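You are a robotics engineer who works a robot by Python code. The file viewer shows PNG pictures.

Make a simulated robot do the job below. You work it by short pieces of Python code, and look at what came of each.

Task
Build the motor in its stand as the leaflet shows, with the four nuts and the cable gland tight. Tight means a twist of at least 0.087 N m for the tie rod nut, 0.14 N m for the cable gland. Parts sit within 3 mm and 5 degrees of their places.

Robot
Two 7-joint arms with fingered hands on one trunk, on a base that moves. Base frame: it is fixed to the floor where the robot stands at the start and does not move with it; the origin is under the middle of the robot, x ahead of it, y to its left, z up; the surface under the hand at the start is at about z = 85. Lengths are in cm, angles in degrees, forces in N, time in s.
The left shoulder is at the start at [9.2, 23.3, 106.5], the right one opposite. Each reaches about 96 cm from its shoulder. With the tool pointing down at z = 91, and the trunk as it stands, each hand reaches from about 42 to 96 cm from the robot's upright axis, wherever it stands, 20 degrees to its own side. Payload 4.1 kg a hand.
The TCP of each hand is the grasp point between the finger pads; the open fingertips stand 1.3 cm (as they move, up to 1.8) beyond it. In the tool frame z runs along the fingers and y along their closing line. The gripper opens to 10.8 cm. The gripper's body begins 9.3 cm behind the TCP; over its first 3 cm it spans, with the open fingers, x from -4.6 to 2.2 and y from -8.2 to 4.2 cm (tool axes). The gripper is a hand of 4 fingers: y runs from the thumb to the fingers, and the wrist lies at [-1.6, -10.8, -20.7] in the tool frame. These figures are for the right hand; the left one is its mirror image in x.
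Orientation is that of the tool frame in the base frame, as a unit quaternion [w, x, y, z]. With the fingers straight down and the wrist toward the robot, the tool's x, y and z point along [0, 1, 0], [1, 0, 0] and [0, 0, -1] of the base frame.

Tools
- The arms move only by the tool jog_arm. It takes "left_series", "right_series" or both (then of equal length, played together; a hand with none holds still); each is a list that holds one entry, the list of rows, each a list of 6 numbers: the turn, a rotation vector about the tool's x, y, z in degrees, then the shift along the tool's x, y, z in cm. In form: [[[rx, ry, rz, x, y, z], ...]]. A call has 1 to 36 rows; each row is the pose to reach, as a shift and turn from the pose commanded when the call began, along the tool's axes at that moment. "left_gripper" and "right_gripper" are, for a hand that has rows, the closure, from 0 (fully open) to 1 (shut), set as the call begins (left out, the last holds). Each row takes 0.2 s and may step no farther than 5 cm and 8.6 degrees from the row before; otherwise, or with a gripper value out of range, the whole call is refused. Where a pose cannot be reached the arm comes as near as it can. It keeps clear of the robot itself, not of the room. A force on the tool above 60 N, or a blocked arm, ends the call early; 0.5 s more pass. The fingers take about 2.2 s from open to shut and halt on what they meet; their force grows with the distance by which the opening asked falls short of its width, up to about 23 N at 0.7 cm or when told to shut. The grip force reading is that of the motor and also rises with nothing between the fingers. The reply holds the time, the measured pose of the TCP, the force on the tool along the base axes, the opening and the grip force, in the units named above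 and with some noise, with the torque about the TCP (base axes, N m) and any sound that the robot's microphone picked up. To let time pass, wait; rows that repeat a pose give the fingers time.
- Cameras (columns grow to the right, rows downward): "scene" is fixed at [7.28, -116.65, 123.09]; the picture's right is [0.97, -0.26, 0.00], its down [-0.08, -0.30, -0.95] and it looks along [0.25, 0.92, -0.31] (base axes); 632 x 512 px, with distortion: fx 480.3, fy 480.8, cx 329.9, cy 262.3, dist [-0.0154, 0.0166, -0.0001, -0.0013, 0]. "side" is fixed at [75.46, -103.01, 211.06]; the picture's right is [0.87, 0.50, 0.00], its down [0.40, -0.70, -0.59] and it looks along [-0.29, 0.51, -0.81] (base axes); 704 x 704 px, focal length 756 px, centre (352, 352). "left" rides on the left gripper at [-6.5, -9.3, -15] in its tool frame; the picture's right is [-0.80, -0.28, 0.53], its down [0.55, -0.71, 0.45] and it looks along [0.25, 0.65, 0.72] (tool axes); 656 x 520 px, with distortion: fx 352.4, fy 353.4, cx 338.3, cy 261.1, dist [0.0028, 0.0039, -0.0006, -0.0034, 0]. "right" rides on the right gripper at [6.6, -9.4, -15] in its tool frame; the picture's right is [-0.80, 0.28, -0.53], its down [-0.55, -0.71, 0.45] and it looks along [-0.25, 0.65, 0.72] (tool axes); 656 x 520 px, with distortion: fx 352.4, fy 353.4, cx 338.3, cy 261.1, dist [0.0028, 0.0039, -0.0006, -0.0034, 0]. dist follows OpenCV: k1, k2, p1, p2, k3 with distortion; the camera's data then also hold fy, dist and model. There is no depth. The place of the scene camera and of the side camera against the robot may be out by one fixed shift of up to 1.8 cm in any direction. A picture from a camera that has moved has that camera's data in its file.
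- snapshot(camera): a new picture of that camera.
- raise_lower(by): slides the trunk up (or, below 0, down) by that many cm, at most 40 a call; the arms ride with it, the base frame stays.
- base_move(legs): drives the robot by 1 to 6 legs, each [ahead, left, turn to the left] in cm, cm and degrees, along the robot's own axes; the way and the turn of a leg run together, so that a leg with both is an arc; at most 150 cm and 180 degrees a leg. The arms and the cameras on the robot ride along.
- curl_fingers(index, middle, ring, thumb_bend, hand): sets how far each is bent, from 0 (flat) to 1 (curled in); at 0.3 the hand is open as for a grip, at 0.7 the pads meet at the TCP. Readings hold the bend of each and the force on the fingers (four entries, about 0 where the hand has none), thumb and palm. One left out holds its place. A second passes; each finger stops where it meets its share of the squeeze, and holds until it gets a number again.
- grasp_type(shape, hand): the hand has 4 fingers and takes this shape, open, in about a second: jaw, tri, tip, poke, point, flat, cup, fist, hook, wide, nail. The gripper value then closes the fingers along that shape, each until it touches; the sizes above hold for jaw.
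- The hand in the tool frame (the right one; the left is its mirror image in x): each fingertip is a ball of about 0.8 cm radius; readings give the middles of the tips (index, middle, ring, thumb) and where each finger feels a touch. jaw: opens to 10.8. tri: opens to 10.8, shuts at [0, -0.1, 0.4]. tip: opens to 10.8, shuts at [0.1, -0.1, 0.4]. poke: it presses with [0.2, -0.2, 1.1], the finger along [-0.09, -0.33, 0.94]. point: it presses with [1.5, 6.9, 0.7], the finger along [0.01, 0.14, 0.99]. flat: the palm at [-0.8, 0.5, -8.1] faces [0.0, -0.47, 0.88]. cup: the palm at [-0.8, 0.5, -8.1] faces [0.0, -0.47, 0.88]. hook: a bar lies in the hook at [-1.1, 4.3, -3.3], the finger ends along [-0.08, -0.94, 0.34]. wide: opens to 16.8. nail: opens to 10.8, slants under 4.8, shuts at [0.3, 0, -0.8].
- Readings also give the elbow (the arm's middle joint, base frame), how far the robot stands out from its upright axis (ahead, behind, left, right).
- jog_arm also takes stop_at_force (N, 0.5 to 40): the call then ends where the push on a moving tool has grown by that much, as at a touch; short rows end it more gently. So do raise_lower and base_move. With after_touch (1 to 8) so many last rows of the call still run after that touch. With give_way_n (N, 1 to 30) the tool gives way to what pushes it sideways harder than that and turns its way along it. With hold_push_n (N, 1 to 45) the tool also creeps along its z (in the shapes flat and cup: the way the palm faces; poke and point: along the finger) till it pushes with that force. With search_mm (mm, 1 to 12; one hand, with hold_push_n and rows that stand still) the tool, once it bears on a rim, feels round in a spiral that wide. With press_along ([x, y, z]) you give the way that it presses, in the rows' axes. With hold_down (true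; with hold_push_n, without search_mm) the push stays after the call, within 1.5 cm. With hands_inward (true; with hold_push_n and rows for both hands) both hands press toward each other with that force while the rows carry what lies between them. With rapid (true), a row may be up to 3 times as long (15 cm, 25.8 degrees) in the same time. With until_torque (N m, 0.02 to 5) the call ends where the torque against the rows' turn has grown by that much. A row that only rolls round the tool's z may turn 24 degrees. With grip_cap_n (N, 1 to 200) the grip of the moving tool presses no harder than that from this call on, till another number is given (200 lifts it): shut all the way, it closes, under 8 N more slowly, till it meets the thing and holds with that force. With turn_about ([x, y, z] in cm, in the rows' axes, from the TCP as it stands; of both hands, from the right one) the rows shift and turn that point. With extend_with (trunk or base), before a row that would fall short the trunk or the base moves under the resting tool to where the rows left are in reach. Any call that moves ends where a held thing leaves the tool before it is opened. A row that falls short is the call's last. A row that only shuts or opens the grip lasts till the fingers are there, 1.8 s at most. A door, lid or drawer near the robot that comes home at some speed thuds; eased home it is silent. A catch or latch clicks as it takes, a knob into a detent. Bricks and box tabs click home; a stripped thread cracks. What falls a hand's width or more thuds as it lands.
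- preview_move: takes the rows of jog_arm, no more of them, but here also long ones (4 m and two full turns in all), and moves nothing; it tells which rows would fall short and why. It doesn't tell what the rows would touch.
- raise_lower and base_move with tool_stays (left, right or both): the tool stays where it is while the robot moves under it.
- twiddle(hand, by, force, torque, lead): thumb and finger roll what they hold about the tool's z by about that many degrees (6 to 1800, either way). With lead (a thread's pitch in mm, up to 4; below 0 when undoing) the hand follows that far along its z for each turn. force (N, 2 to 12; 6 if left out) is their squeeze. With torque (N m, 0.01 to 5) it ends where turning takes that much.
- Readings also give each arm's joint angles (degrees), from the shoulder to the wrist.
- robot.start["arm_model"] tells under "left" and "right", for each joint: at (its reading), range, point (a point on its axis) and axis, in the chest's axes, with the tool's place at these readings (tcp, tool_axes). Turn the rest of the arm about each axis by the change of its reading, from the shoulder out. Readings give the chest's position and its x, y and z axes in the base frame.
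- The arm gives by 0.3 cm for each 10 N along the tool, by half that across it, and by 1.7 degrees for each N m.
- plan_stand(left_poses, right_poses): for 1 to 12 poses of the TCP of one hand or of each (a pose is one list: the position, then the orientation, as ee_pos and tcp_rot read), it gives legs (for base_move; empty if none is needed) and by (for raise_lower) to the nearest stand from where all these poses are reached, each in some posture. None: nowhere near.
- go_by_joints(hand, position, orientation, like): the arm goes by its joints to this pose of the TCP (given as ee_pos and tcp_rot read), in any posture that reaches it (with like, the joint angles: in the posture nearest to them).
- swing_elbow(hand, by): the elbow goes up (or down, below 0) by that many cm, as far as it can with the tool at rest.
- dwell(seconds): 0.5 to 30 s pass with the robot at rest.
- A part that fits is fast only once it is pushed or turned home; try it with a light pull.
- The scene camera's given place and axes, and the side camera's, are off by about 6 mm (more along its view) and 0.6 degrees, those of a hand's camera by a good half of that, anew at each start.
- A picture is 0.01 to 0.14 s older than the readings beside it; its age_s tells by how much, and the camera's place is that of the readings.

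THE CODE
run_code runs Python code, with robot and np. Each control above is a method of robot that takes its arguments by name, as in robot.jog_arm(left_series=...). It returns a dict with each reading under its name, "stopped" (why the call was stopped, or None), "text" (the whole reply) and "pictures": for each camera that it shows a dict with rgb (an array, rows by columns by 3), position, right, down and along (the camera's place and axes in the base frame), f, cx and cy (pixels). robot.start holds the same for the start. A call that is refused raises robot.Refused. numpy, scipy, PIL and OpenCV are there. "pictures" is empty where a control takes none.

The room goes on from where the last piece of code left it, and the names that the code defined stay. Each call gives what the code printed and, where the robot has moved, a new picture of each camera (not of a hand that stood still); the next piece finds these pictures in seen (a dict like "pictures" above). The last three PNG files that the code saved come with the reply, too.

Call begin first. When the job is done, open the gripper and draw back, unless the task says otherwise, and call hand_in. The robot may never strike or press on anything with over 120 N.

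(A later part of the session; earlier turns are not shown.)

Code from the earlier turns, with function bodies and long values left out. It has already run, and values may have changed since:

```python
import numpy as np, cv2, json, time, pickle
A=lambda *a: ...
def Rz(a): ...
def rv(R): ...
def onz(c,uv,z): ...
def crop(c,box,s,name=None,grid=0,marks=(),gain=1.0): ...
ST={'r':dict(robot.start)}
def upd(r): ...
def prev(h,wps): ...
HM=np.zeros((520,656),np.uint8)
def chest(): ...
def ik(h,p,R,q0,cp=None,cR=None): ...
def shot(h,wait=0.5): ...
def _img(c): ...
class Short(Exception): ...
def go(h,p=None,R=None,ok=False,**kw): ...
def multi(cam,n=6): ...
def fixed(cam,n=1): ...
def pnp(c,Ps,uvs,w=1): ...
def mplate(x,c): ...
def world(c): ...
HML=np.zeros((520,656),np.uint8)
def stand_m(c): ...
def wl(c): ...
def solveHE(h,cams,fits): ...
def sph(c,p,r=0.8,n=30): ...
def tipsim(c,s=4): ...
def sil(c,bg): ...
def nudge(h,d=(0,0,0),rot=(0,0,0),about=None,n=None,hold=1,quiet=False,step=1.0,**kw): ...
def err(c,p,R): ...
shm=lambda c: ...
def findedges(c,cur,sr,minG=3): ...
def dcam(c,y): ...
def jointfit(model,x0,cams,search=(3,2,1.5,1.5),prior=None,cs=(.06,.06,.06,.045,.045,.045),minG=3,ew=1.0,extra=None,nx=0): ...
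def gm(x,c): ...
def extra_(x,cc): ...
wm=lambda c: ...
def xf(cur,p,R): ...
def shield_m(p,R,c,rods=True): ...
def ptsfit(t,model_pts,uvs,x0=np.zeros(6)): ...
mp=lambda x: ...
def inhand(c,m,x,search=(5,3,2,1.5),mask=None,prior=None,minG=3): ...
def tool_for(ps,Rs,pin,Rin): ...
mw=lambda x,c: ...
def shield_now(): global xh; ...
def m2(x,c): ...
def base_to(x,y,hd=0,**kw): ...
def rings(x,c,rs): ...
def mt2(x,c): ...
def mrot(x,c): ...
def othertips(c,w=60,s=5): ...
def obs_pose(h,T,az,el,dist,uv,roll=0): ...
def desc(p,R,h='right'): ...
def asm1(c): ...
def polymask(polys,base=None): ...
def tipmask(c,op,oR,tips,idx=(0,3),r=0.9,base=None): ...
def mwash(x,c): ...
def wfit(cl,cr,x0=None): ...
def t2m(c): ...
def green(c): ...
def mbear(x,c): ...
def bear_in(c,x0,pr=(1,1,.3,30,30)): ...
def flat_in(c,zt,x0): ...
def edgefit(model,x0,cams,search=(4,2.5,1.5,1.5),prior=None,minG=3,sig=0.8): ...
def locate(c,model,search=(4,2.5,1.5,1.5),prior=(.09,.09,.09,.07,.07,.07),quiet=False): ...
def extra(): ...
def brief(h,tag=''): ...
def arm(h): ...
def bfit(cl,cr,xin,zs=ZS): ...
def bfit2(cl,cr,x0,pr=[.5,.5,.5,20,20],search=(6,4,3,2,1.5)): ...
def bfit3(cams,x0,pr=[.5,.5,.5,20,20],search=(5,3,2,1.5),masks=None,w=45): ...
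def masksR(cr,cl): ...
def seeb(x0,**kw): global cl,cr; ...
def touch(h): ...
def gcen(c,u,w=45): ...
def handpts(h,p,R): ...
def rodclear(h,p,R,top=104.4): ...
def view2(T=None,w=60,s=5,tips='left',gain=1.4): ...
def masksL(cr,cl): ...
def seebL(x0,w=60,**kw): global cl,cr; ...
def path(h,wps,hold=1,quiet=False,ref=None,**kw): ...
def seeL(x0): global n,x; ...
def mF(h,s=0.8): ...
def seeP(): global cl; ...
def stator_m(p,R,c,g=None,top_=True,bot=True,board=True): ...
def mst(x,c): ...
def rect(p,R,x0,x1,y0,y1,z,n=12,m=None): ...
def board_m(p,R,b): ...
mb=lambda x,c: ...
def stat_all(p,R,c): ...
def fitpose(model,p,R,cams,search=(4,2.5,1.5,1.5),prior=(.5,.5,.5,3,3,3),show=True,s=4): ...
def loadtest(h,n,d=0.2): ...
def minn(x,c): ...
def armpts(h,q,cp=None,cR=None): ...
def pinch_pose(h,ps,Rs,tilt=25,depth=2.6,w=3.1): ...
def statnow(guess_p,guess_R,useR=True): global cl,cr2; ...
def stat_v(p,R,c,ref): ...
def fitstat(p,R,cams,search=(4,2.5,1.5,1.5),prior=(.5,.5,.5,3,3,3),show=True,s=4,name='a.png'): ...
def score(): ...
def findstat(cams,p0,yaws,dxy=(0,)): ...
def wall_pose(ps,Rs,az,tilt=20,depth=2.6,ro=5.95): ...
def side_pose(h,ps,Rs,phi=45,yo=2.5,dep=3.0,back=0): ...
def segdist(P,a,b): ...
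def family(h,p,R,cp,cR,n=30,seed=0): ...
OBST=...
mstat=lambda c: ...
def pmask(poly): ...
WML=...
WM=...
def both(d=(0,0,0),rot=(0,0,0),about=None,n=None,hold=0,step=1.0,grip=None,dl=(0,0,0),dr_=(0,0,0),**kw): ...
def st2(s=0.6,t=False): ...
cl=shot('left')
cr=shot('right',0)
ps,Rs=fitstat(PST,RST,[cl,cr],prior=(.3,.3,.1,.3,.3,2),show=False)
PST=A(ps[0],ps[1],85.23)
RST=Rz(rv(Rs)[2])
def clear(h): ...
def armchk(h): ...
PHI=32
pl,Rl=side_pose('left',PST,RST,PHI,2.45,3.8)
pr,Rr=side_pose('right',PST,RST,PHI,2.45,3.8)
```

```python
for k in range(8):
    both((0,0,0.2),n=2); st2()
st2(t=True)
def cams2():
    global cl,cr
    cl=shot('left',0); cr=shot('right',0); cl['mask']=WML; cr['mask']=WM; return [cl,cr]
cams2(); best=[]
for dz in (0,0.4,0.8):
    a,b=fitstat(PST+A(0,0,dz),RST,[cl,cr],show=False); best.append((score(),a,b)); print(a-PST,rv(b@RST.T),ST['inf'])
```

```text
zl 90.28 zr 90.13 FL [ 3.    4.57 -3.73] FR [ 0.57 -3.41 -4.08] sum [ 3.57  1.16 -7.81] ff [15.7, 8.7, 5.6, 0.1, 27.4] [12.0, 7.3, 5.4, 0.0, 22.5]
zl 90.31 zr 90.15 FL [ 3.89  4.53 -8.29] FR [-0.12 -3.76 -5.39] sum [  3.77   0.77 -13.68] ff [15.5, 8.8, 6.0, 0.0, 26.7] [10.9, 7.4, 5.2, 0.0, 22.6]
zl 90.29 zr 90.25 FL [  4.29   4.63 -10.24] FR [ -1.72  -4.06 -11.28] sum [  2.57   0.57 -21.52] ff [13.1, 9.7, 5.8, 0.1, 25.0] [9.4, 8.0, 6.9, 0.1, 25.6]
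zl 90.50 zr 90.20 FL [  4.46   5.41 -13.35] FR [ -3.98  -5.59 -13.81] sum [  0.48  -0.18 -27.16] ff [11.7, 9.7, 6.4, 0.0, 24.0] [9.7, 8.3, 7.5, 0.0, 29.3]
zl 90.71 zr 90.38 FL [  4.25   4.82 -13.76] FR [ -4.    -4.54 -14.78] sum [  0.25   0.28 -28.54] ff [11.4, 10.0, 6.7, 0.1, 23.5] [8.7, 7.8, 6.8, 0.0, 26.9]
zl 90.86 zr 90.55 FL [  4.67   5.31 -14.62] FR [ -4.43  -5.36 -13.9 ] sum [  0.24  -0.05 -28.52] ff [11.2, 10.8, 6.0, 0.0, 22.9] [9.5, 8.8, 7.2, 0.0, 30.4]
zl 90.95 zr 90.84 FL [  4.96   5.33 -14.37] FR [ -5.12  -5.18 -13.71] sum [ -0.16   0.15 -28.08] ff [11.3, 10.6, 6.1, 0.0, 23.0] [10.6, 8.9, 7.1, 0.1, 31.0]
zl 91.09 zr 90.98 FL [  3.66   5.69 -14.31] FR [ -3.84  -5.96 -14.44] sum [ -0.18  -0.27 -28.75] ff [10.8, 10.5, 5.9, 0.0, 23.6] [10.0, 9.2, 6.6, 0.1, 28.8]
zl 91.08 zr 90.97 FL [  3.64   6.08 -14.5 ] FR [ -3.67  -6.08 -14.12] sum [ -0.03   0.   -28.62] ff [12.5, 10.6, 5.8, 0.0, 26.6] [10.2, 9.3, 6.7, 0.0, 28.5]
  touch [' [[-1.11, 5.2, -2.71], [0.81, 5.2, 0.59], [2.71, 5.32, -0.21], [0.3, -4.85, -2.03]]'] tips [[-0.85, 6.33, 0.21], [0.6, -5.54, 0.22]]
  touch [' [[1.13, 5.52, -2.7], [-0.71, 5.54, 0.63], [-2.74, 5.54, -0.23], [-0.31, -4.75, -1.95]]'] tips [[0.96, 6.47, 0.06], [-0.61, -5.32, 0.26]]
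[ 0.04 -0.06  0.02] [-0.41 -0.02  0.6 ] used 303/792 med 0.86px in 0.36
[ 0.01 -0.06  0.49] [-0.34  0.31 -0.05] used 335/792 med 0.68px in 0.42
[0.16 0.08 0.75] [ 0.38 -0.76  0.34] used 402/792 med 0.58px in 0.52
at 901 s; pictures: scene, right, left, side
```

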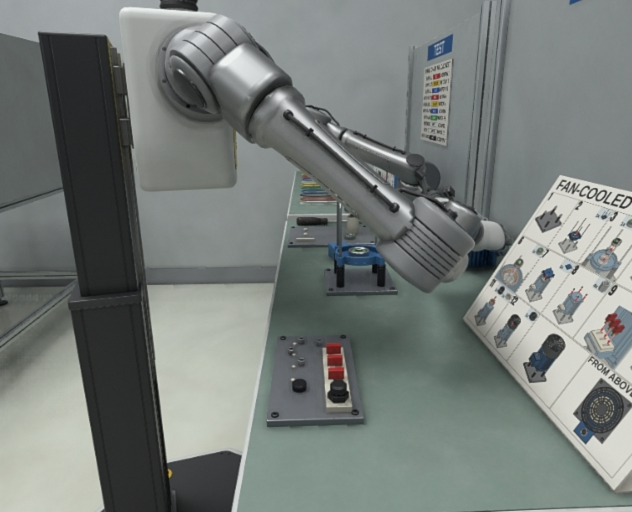

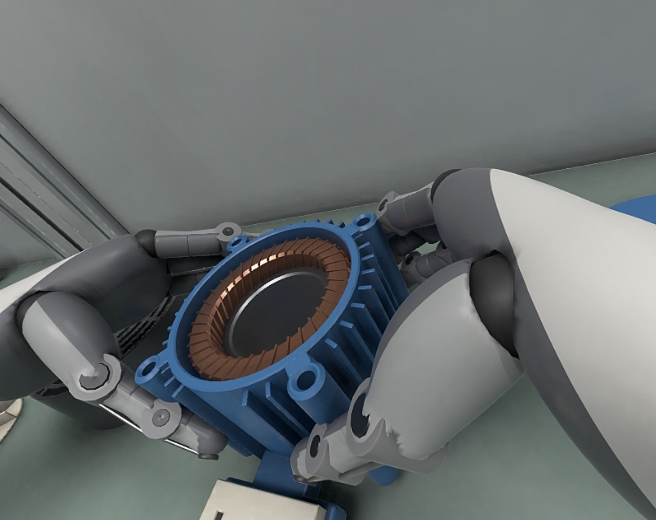

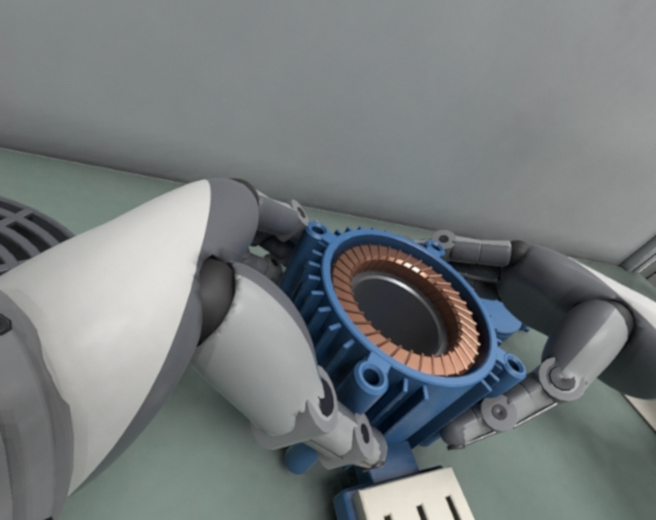

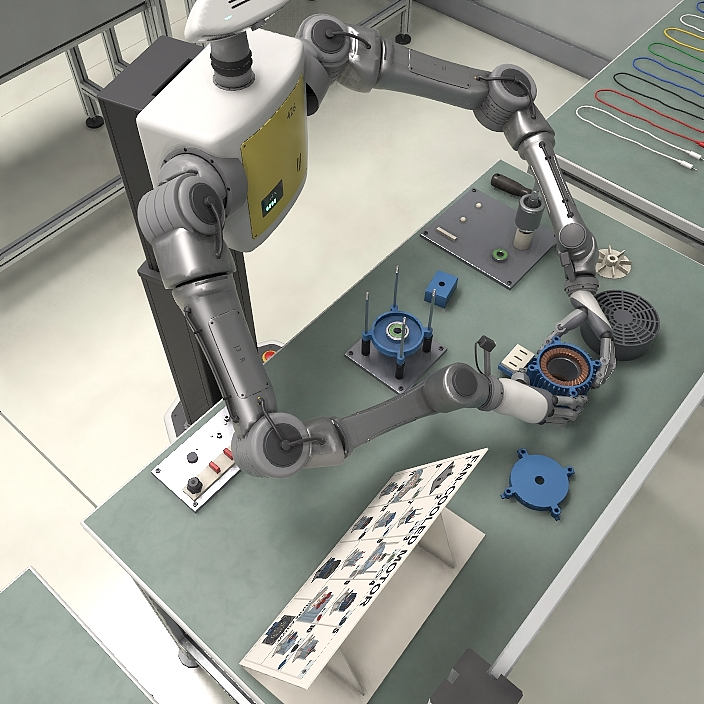

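```python
def shiftpx(a,b,box,m=14):
    x0,y0,x1,y1=box; g=lambda c:cv2.cvtColor(c['rgb'],cv2.COLOR_RGB2GRAY).astype(np.float32)
    r=cv2.matchTemplate(g(b)[y0-m:y1+m,x0-m:x1+m],g(a)[y0:y1,x0:x1],cv2.TM_CCOEFF_NORMED); j,i=np.unravel_index(r.argmax(),r.shape)
    f=lambda l,c,r_:0.5*(l-r_)/(l-2*c+r_)
    if 0<i<2*m and 0<j<2*m: return np.round([i-m+f(*r[j,i-1:i+2]),j-m+f(*r[j-1:j+2,i])],2)
    return A(i-m,j-m)
REF=cams2()
def creep(): a=cams2(); print('   creep px L',shiftpx(REF[0],a[0],(345,345,400,400)),'R',shiftpx(REF[1],a[1],(280,355,330,410)))
upd(robot.dwell(seconds=6)); creep(); st2()
sd_=fixed('side'); print([onz(sd_,u,0).round() for u in ((95,125),(135,105),(0,265),(130,190),(405,42),(190,660))])
both((0,0,2),step=0.25); st2(); creep()
```

```text
creep px L [ 0.01 -0.88] R [-0.04  0.07]
zl 91.08 zr 90.97 FL [  3.45   6.   -14.2 ] FR [ -3.34  -5.75 -14.08] sum [  0.11   0.25 -28.28] ff [13.1, 11.1, 5.8, 0.0, 27.9] [9.9, 9.3, 7.1, 0.0, 28.6]
[array([-160.,   81.,    0.]), array([-154.,  101.,    0.]), array([-135.,   -0.,    0.]), array([-119.,   56.,    0.]), array([-71., 206.,   0.]), array([ 12., -79.,   0.])]
zl 93.04 zr 92.95 FL [  4.12   6.46 -14.24] FR [ -4.35  -6.31 -14.29] sum [ -0.23   0.15 -28.53] ff [13.0, 11.4, 6.0, 0.1, 27.2] [10.2, 9.2, 6.8, 0.0, 29.7]
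   creep px L [ 0.16 -1.05] R [0.22 0.51]
at 911 s; pictures: scene, right, left, side
```

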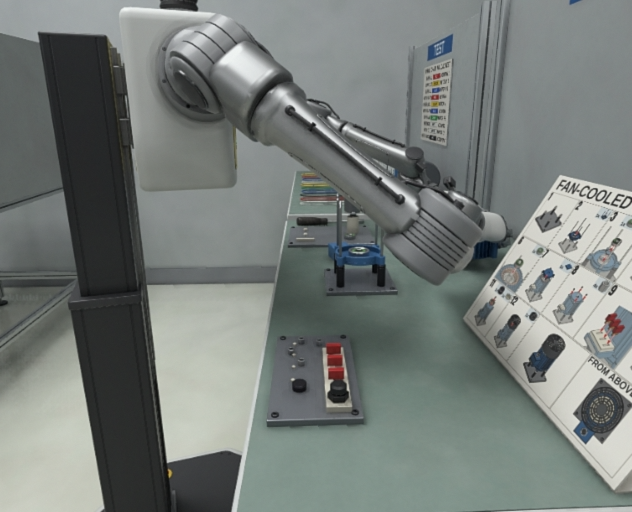

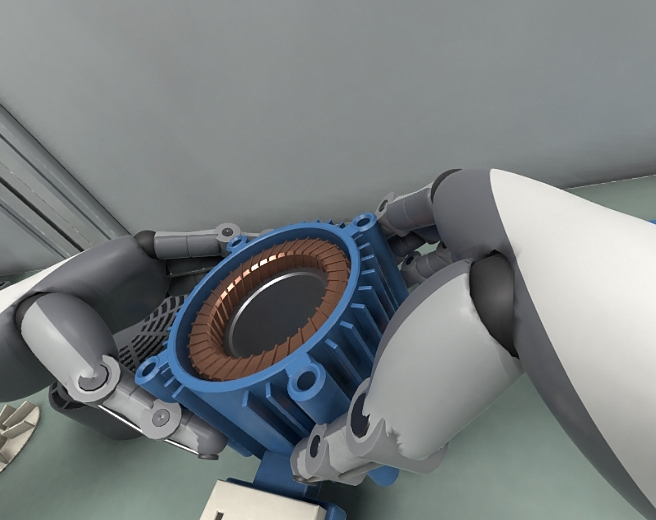

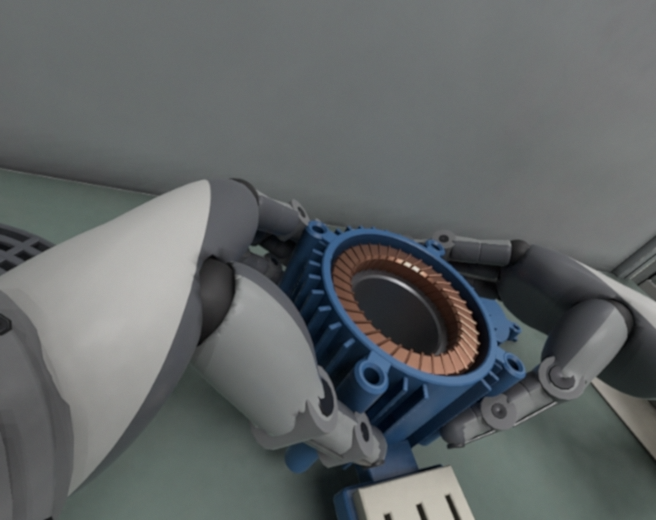

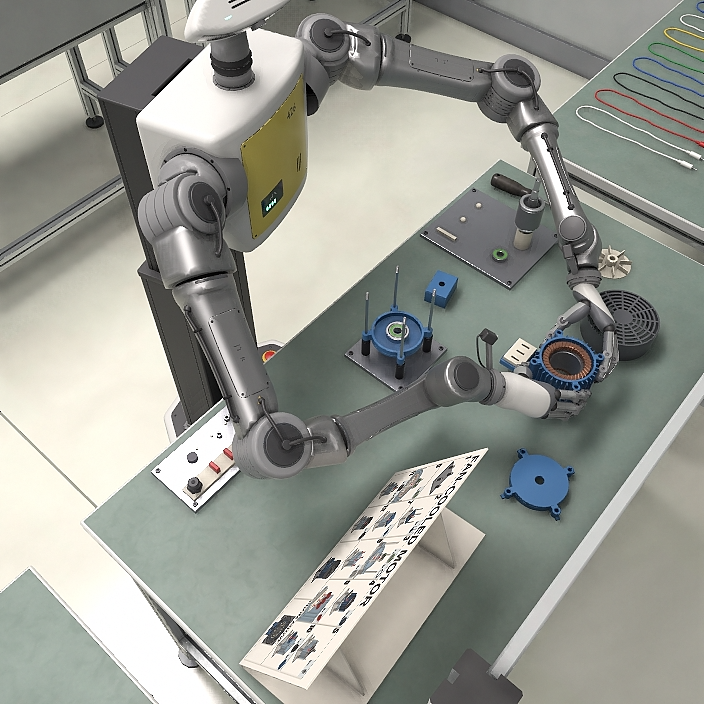

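```python
both((0,0,3.2),step=0.3); st2(); creep(); armchk('left'); armchk('right'); print(ST['r']['trunk travel left (down, up)'])
r=upd(robot.raise_lower(by=5,stop_at_force=15)); print(r['stopped']); st2(); creep()
```

```text
zl 96.42 zr 96.21 FL [  4.87   7.59 -14.42] FR [ -4.87  -7.5  -13.87] sum [  0.     0.09 -28.29] ff [13.2, 11.1, 6.2, 0.0, 26.9] [10.2, 9.3, 7.4, 0.1, 30.4]
   creep px L [-0.05 -1.22] R [0.5  0.77]
   left q [ 69.  46. -83.  84. 139. -12.   9.] elbow [ 37.  28. 122.] wrist [ 62.  11. 106.] {'rotor': 9.3, 'rods': 31.0, 'leaf': 52.6}
   right q [ 43.  43. -68.  99.  -4. -32. 140.] elbow [ 37. -60. 109.] wrist [ 54. -31. 106.] {'rotor': 50.1, 'rods': 14.4, 'leaf': 13.7}
[-78.5, 15.5]
the held thing left the tool; the commanded pose is now the measured one
zl 99.44 zr 99.17 FL [-0.01 -0.14  0.13] FR [ 0.28  0.24 -0.1 ] sum [0.27 0.1  0.03] ff [0.1, 0.0, 0.1, 0.0, 0.0] [0.0, 0.1, 0.1, 0.1, 0.0]
   creep px L [14. 14.] R [-14. -14.]
at 918 s; pictures: scene, right, left, side
```

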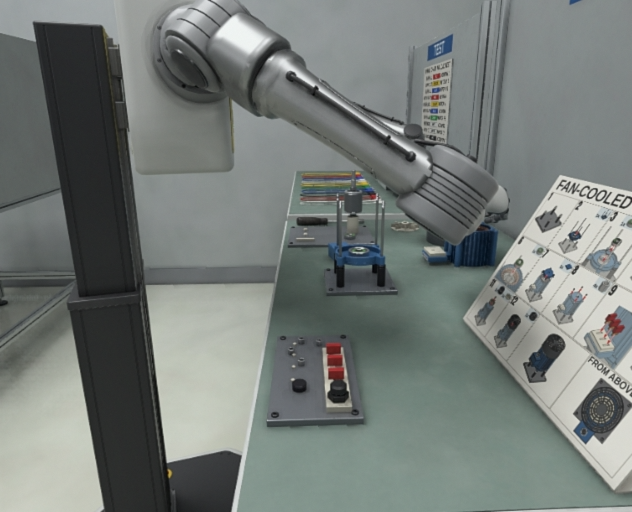

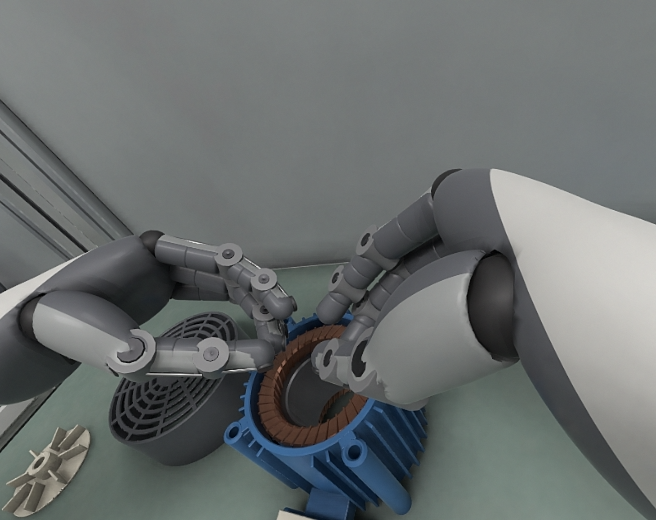

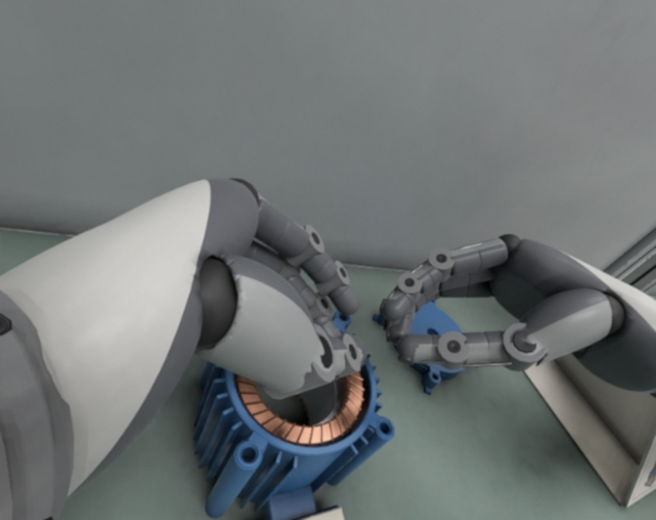

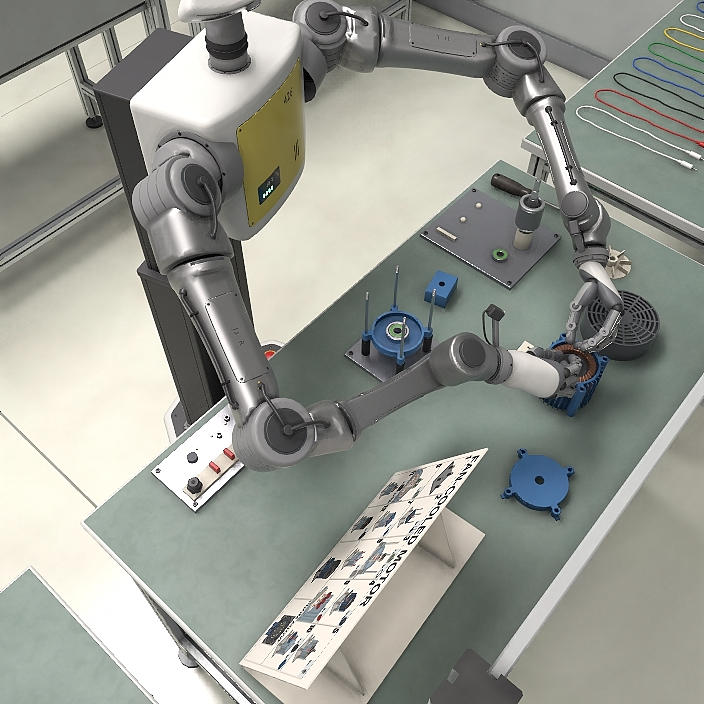

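```python
print(r['text'])
cams2(); Pq=[onz(cr,u,94.0) for u in ((233,434),(355,453))]; print(Pq); d=Pq[1]-Pq[0]; yw=np.degrees(np.arctan2(d[1],d[0]))-90+360; c0=(Pq[0]+Pq[1])/2-4.37*A(np.cos(np.radians(yw)),np.sin(np.radians(yw)),0); print(c0,yw)
cl['mask']=HML; cr['mask']=HM
ps,Rs=fitstat(A(c0[0],c0[1],85.25),Rz(yw),[cl,cr],prior=(.5,.5,.1,.3,.3,3),name='b.png',s=3); print(ps,rv(Rs))
sd_=fixed('side',3); crop(sd_,(400,160,700,540),3,'a.png')
```

```text
clock: 916.2
left_ee_pos: [69.61, -9.98, 99.4]
left_tcp_rot: [0.31, 0.674, 0.559, -0.37]
left_wrist_force: [-0.3, -0.3, 0.5]
left_torque: [0.02, -0.02, -0.01]
left_gripper_width: 5.0
left_grip_force: 0.1
left_shape: wide
left_bend: [0.38, 0.48, 0.36, 0.64]
left_finger forces: [0.1, 0.0, 0.0, 0.1, 0.0, 0.0]
left_fingertips: [[-0.85, 5.0, 0.54], [0.98, 3.71, 0.38], [2.65, 5.49, -0.09], [0.2, -1.87, 0.23]]
left_joint angles: [69.5, 45.7, -82.3, 83.6, 137.7, -12.3, 9.7]
left_elbow: [36.81, 27.28, 125.0]
right_ee_pos: [68.81, -14.84, 99.14]
right_tcp_rot: [-0.309, 0.672, 0.56, 0.373]
right_wrist_force: [-0.5, -0.1, -0.4]
right_torque: [0.02, 0.01, -0.01]
right_gripper_width: 4.94
right_grip_force: 0.0
right_shape: wide
right_bend: [0.41, 0.46, 0.34, 0.63]
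right_finger forces: [0.0, 0.1, 0.0, 0.0, 0.1, 0.0]
right_fingertips: [[0.87, 4.71, 0.35], [-0.98, 3.96, 0.42], [-2.8, 5.64, 0.13], [-0.1, -1.92, 0.31]]
right_joint angles: [44.3, 43.2, -68.4, 99.0, -3.4, -31.5, 140.0]
right_elbow: [36.59, -59.64, 111.73]
trunk travel left (down, up): [-80.9, 13.1]
robot x, y, heading: [-1.13, -18.04, 4.9]
stands out: [80.1, 28.9, 49.7, 51.8]
chest position: [-0.86, -18.09, 130.5]
chest axes: [[0.9962, 0.0867, -0.0049], [-0.0867, 0.9962, 0.0], [0.0049, 0.0004, 1.0]]
stopped: the held thing left the tool; the commanded pose is now the measured one
[array([66.85, -5.45, 94.  ]), array([ 65.42, -14.1 ,  94.  ])]
[ 70.45 -10.49  94.  ] 170.62455732247994
  fit [ 0.14  0.09 -0.07 -0.15  0.09 -0.47] used 245/792 med 0.33px in 0.69
[ 70.59 -10.39  85.18] [  0.11   0.23 170.16]
at 918 s; pictures: b.png, a.png
```

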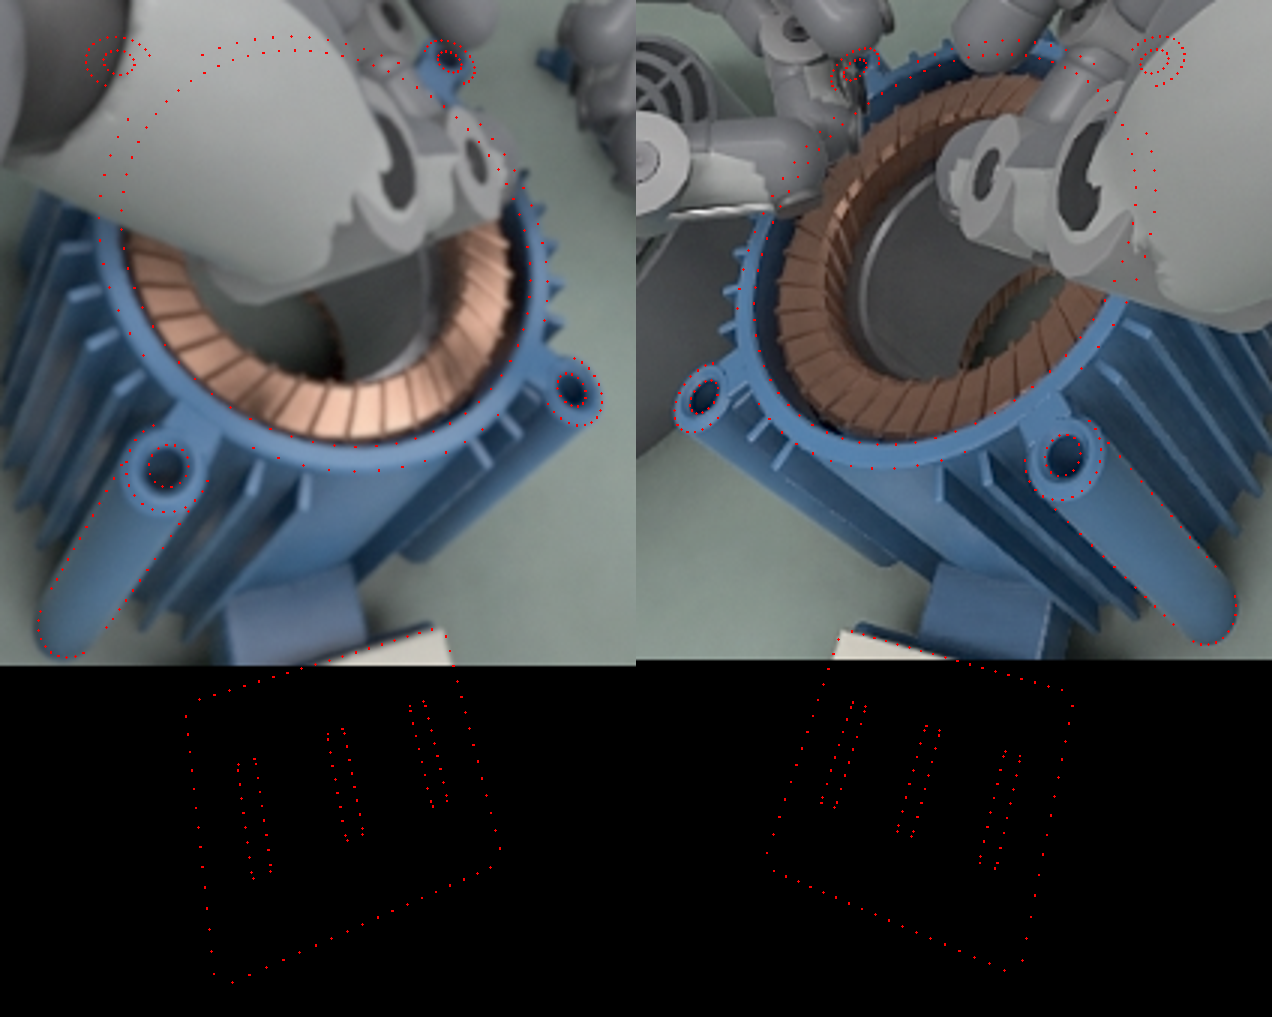

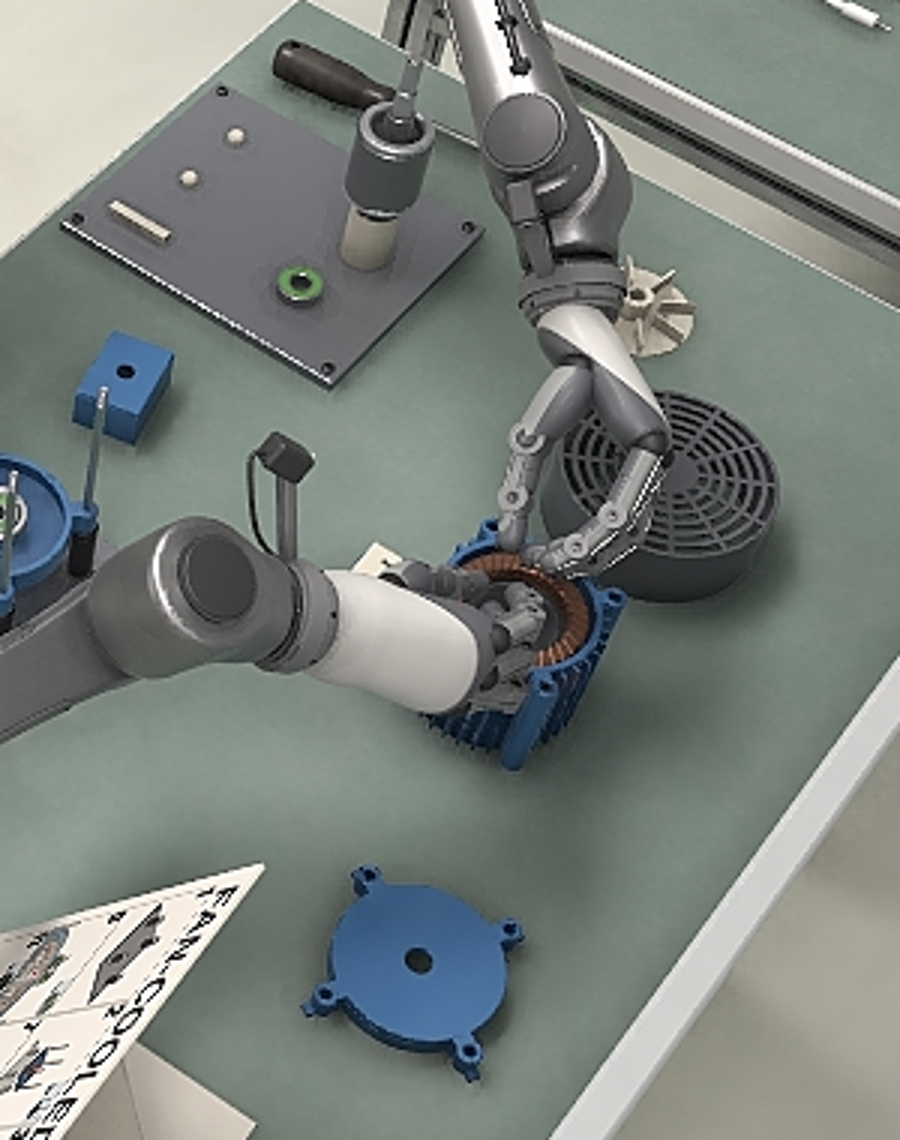

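```python
PST=A(ps[0],ps[1],85.22); RST=Rz(rv(Rs)[2])
upd(robot.raise_lower(by=-2.4))
pl,Rl=side_pose('left',PST,RST,39,2.45,4.1); pr,Rr=side_pose('right',PST,RST,32,2.45,3.9)
both((0,0,2),n=3,grip=0.2); 
go('left',pl-Rl[:,2]*9+A(0,0,2),Rl,quiet=True); upd(robot.swing_elbow(hand='left',by=8)); armchk('left')
go('right',pr-Rr[:,2]*8+A(0,0,3),Rr,quiet=True); armchk('right')
cams2(); ps,Rs=fitstat(PST,RST,[cl,cr],prior=(.3,.3,.1,.3,.3,2),show=False); print(ps,rv(Rs),ST['inf'])
PST=A(ps[0],ps[1],85.22); RST=Rz(rv(Rs)[2])
pl,Rl=side_pose('left',PST,RST,39,2.45,4.1); pr,Rr=side_pose('right',PST,RST,32,2.45,3.9)
def approach(h,p,R,back=6,m=None,up=0):
    go(h,p-R[:,2]*back+A(0,0,up),R,quiet=True,stop_at_force=5)
    c=shot(h); c['mask']=m if m is not None else (WML if h=='left' else WM); dp,dr=err(locate(c,mstat),p-R[:,2]*back+A(0,0,up),R); nudge(h,dp,dr,quiet=True)
    for k in range(3):
        nudge(h,(R[:,2]*back-A(0,0,up))/3,step=0.7,stop_at_force=4,quiet=True)
        if ST['r']['stopped']: brief(h); touch(h); raise Short('touch')
        if min(clear(h).values())<9: upd(robot.swing_elbow(hand=h,by=6))
        assert min(clear(h).values())>5.8,clear(h)
    armchk(h)
approach('right',pr,Rr); approach('left',pl,Rl)
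```

```text
left q [ 76.  50. -91.  74. 161. -21. -12.] elbow [ 37.  29. 127.] wrist [ 64.  18. 109.] {'rotor': 11.9, 'rods': 37.7, 'leaf': 60.2}
   right q [ 42.  49. -66. 101.  -2. -27. 138.] elbow [ 35. -63. 111.] wrist [ 55. -35. 107.] {'rotor': 54.4, 'rods': 17.1, 'leaf': 12.3}
[ 70.7  -10.34  85.22] [ -0.17   0.07 170.21] used 603/860 med 0.39px in 0.69
  locate r [ 0.03 -0.09  0.02 -0.02 -0.06  0.11] used 307/430 med 0.37px in 0.77
   right q [ 39.  34. -65.  85.  -9. -24. 138.] elbow [ 35. -55. 105.] wrist [ 56. -29. 100.] {'rotor': 48.8, 'rods': 14.3, 'leaf': 12.5}
  locate l [-0.03  0.01 -0.02 -0.09  0.1   0.09] used 317/396 med 0.38px in 0.70
   left q [ 71.  40. -91.  70. 161. -15. -16.] elbow [ 39.  24. 122.] wrist [ 63.  11. 102.] {'rotor': 8.1, 'rods': 32.3, 'leaf': 53.0}
at 940 s; pictures: scene, right, left, side
```

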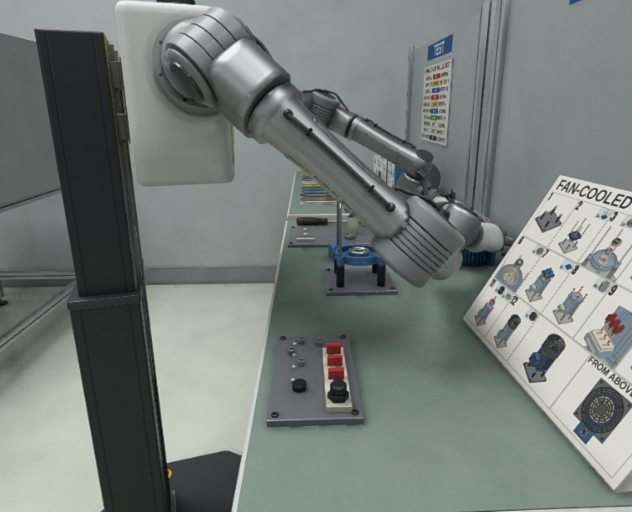

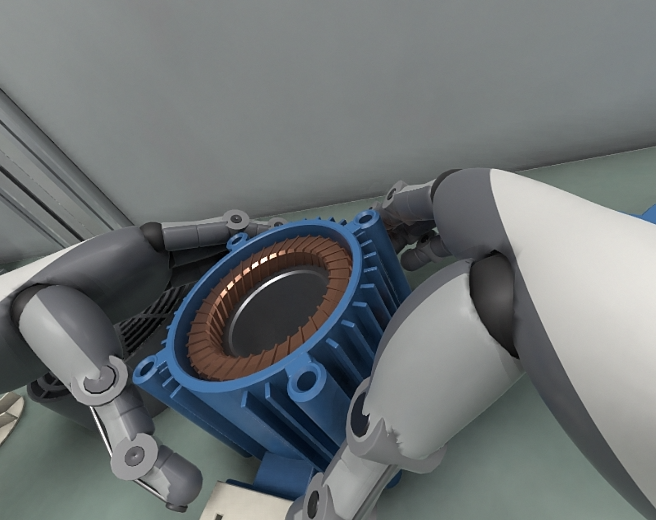

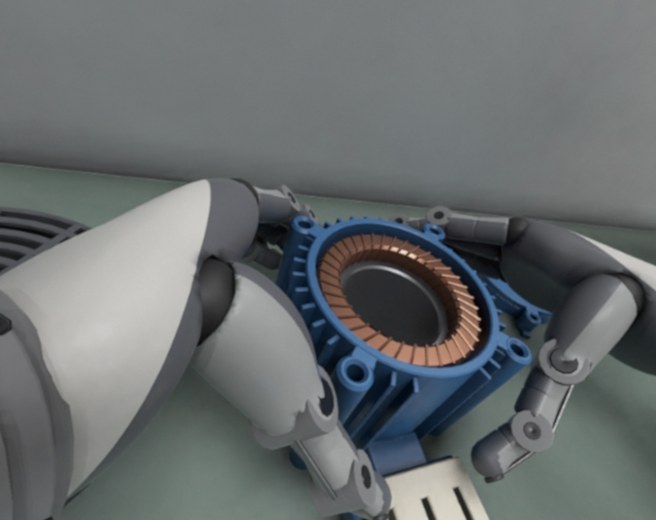

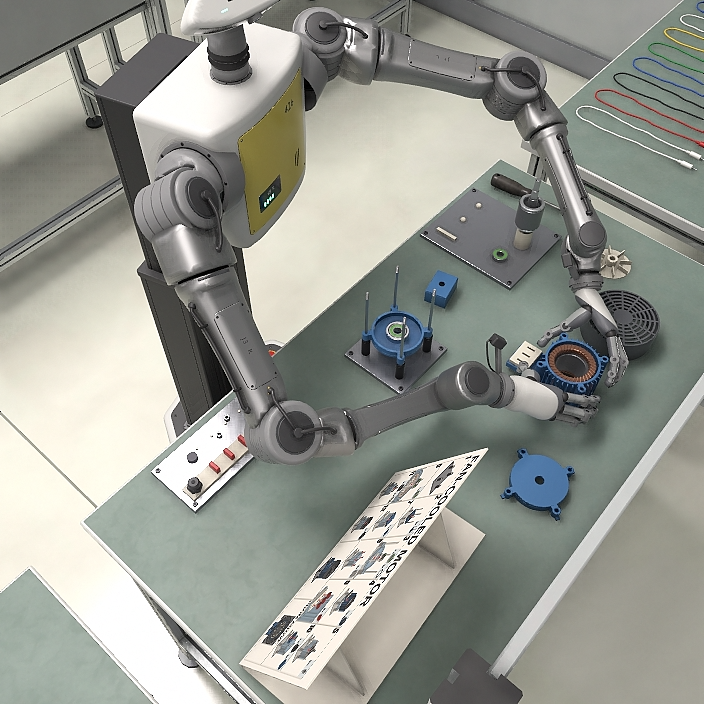

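```python
def sums(): r=ST['r']; print('     sumN',round(sum(r['left_finger forces'])),round(sum(r['right_finger forces'])),'g',r['left_grip_force'],r['right_grip_force'],'w',r['left_gripper_width'],r['right_gripper_width'])
both(n=3,grip=1.0,grip_cap_n=200); both(n=3); st2(t=True); sums()
both(n=3,grip=1.0); st2(); sums()
oL=-RST[:,1]
for k in range(5):
    both(n=2,dl=-oL*0.12,dr_=oL*0.12); st2(); sums()
st2(t=True)
```

```text
zl 89.93 zr 89.99 FL [-3.07  4.91 -0.13] FR [-1.85 -3.53 -0.14] sum [-4.92  1.38 -0.27] ff [10.7, 8.0, 5.7, 0.0, 29.9] [11.5, 6.8, 5.2, 0.0, 23.9]
  touch [' [[-1.19, 5.42, -3.44], [0.75, 5.36, 0.61], [2.69, 5.49, -0.1], [0.26, -4.83, -2.08]]'] tips [[-0.82, 6.46, -0.06], [0.61, -5.36, 0.21]]
  touch [' [[1.07, 5.43, -2.66], [-0.86, 5.4, 0.5], [-2.89, 5.41, -0.29], [-0.33, -4.78, -1.9]]'] tips [[0.96, 6.25, 0.08], [-0.69, -5.51, 0.34]]
     sumN 54 48 g 23.2 22.9 w 10.37 10.65
zl 89.96 zr 89.97 FL [-5.57  5.32  0.31] FR [-1.08 -4.09 -0.25] sum [-6.65  1.23  0.06] ff [9.0, 8.4, 5.5, 0.0, 29.6] [11.1, 7.2, 5.0, 0.0, 22.5]
     sumN 53 46 g 23.0 23.6 w 10.43 10.44
zl 89.98 zr 89.94 FL [-2.87  7.01  0.23] FR [-2.45 -6.41  0.34] sum [-5.32  0.6   0.57] ff [9.4, 8.5, 5.6, 0.0, 27.9] [10.3, 7.1, 5.0, 0.0, 22.5]
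     sumN 51 45 g 22.8 23.3 w 10.44 10.43
zl 89.96 zr 89.93 FL [-5.65  8.76  1.01] FR [-1.79 -7.89 -0.02] sum [-7.44  0.87  0.99] ff [8.0, 9.0, 5.4, 0.0, 29.5] [9.3, 8.2, 5.3, 0.0, 22.2]
     sumN 52 45 g 22.9 23.2 w 10.45 10.43
zl 89.97 zr 89.93 FL [-5.39 11.24  0.42] FR [ -5.14 -10.31   0.51] sum [-10.53   0.93   0.93] ff [9.4, 9.9, 6.2, 0.0, 32.9] [8.8, 7.8, 4.9, 0.0, 23.4]
     sumN 58 45 g 22.9 22.7 w 10.44 10.44
zl 89.97 zr 89.92 FL [-5.01 12.75 -0.42] FR [ -3.5  -11.09   0.56] sum [-8.51  1.66  0.14] ff [8.7, 10.2, 6.3, 0.0, 32.6] [7.8, 8.3, 4.9, 0.0, 21.4]
     sumN 58 42 g 22.9 22.8 w 10.45 10.39
zl 89.94 zr 89.92 FL [-3.16 14.14 -0.14] FR [ -5.45 -13.96   0.48] sum [-8.61  0.18  0.34] ff [8.2, 10.5, 6.1, 0.0, 30.0] [8.4, 9.3, 6.2, 0.0, 25.8]
     sumN 55 50 g 23.5 22.8 w 10.34 10.35
zl 90.07 zr 89.92 FL [-5.78 15.09  0.18] FR [ -4.73 -14.06  -0.12] sum [-10.51   1.03   0.06] ff [9.9, 11.7, 7.0, 0.0, 37.0] [8.4, 9.5, 6.3, 0.0, 25.3]
  touch [' [[-1.22, 5.45, -3.49], [0.83, 5.49, 0.59], [2.74, 5.58, -0.15], [0.31, -4.73, -2.19]]'] tips [[-0.83, 6.54, -0.05], [0.61, -5.29, 0.18]]
  touch [' [[1.09, 5.29, -2.86], [-0.79, 5.4, 0.64], [-2.68, 5.37, -0.31], [-0.32, -4.86, -1.91]]'] tips [[0.9, 6.31, 0.13], [-0.58, -5.48, 0.2]]
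at 954 s; pictures: scene, right, left, side
```

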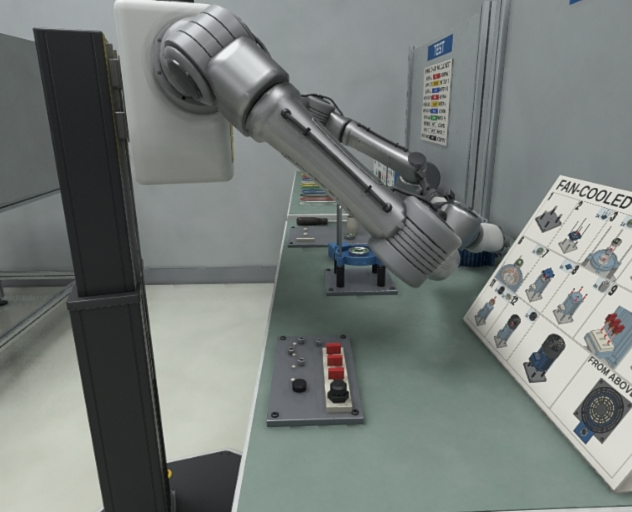

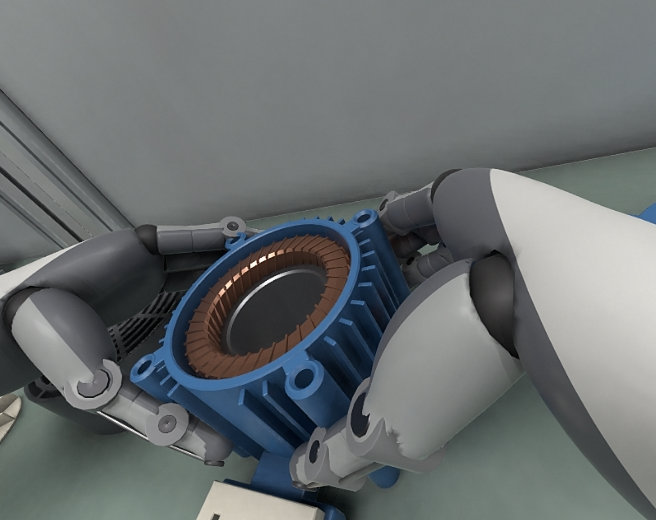

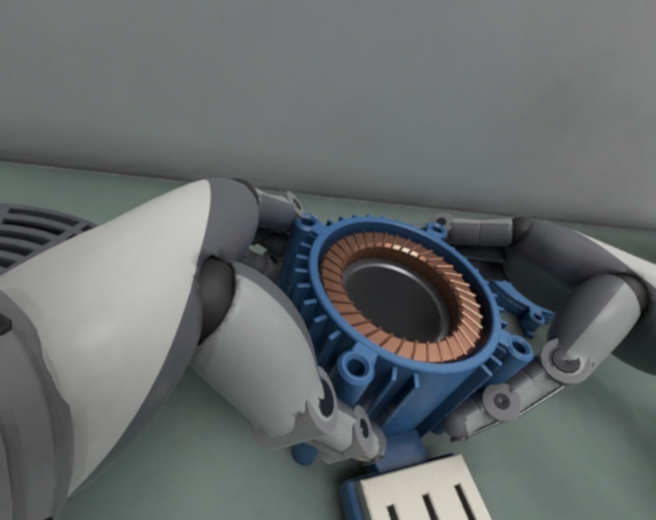

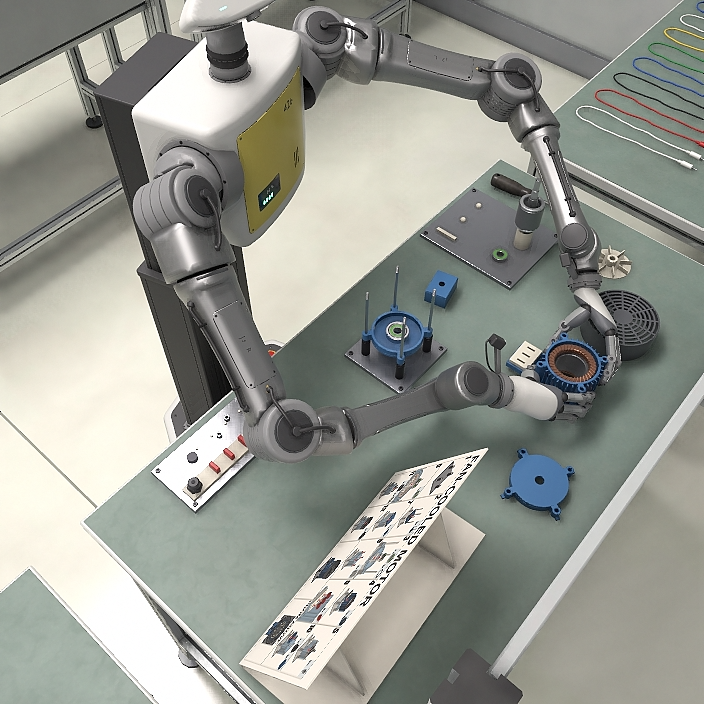

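```python
both(n=3,dl=oL*0.45,dr_=-oL*0.45); st2()
both((0,0,1.3),n=8); st2(t=True); sums(); REF=cams2(); 
def creep(): a=cams2(); print('   creep px L',shiftpx(REF[0],a[0],(335,345,390,395)),'R',shiftpx(REF[1],a[1],(280,355,330,410)))
upd(robot.dwell(seconds=2)); creep()
r=upd(robot.raise_lower(by=0.5)); print(r['stopped'],r['clock']); st2(); sums(); creep()
```

```text
zl 90.05 zr 89.92 FL [-6.9   7.66 -0.43] FR [-3.02 -7.32 -0.21] sum [-9.92  0.34 -0.64] ff [8.6, 11.3, 7.3, 0.0, 34.5] [7.0, 8.9, 6.6, 0.0, 22.4]
zl 90.61 zr 90.49 FL [  0.38   5.89 -14.9 ] FR [ -0.51  -5.67 -13.79] sum [ -0.13   0.22 -28.69] ff [9.5, 11.0, 8.4, 0.0, 29.0] [9.8, 10.8, 7.3, 0.0, 26.8]
  touch [' [[-1.27, 5.6, -3.44], [0.82, 5.63, 0.52], [2.69, 5.54, -0.08], [0.26, -4.63, -2.14]]'] tips [[-0.96, 6.71, -0.16], [0.64, -5.23, 0.31]]
  touch [' [[1.13, 5.58, -2.79], [-0.8, 5.55, 0.62], [-2.69, 5.45, -0.21], [-0.33, -4.66, -1.89]]'] tips [[0.89, 6.4, -0.05], [-0.66, -5.33, 0.35]]
     sumN 58 55 g 22.9 23.1 w 10.45 10.31
   creep px L [2.15 7.94] R [-0.13  0.15]
None 961.0
zl 91.16 zr 91.00 FL [  1.65  10.59 -14.86] FR [ -1.69 -10.37 -13.59] sum [ -0.04   0.22 -28.45] ff [11.0, 7.0, 3.0, 0.0, 22.4] [13.5, 6.1, 3.2, 0.0, 24.3]
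     sumN 44 47 g 22.9 22.8 w 10.32 10.52
   creep px L [1.06 9.49] R [5.15 8.89]
at 962 s; pictures: scene, right, left, side
```

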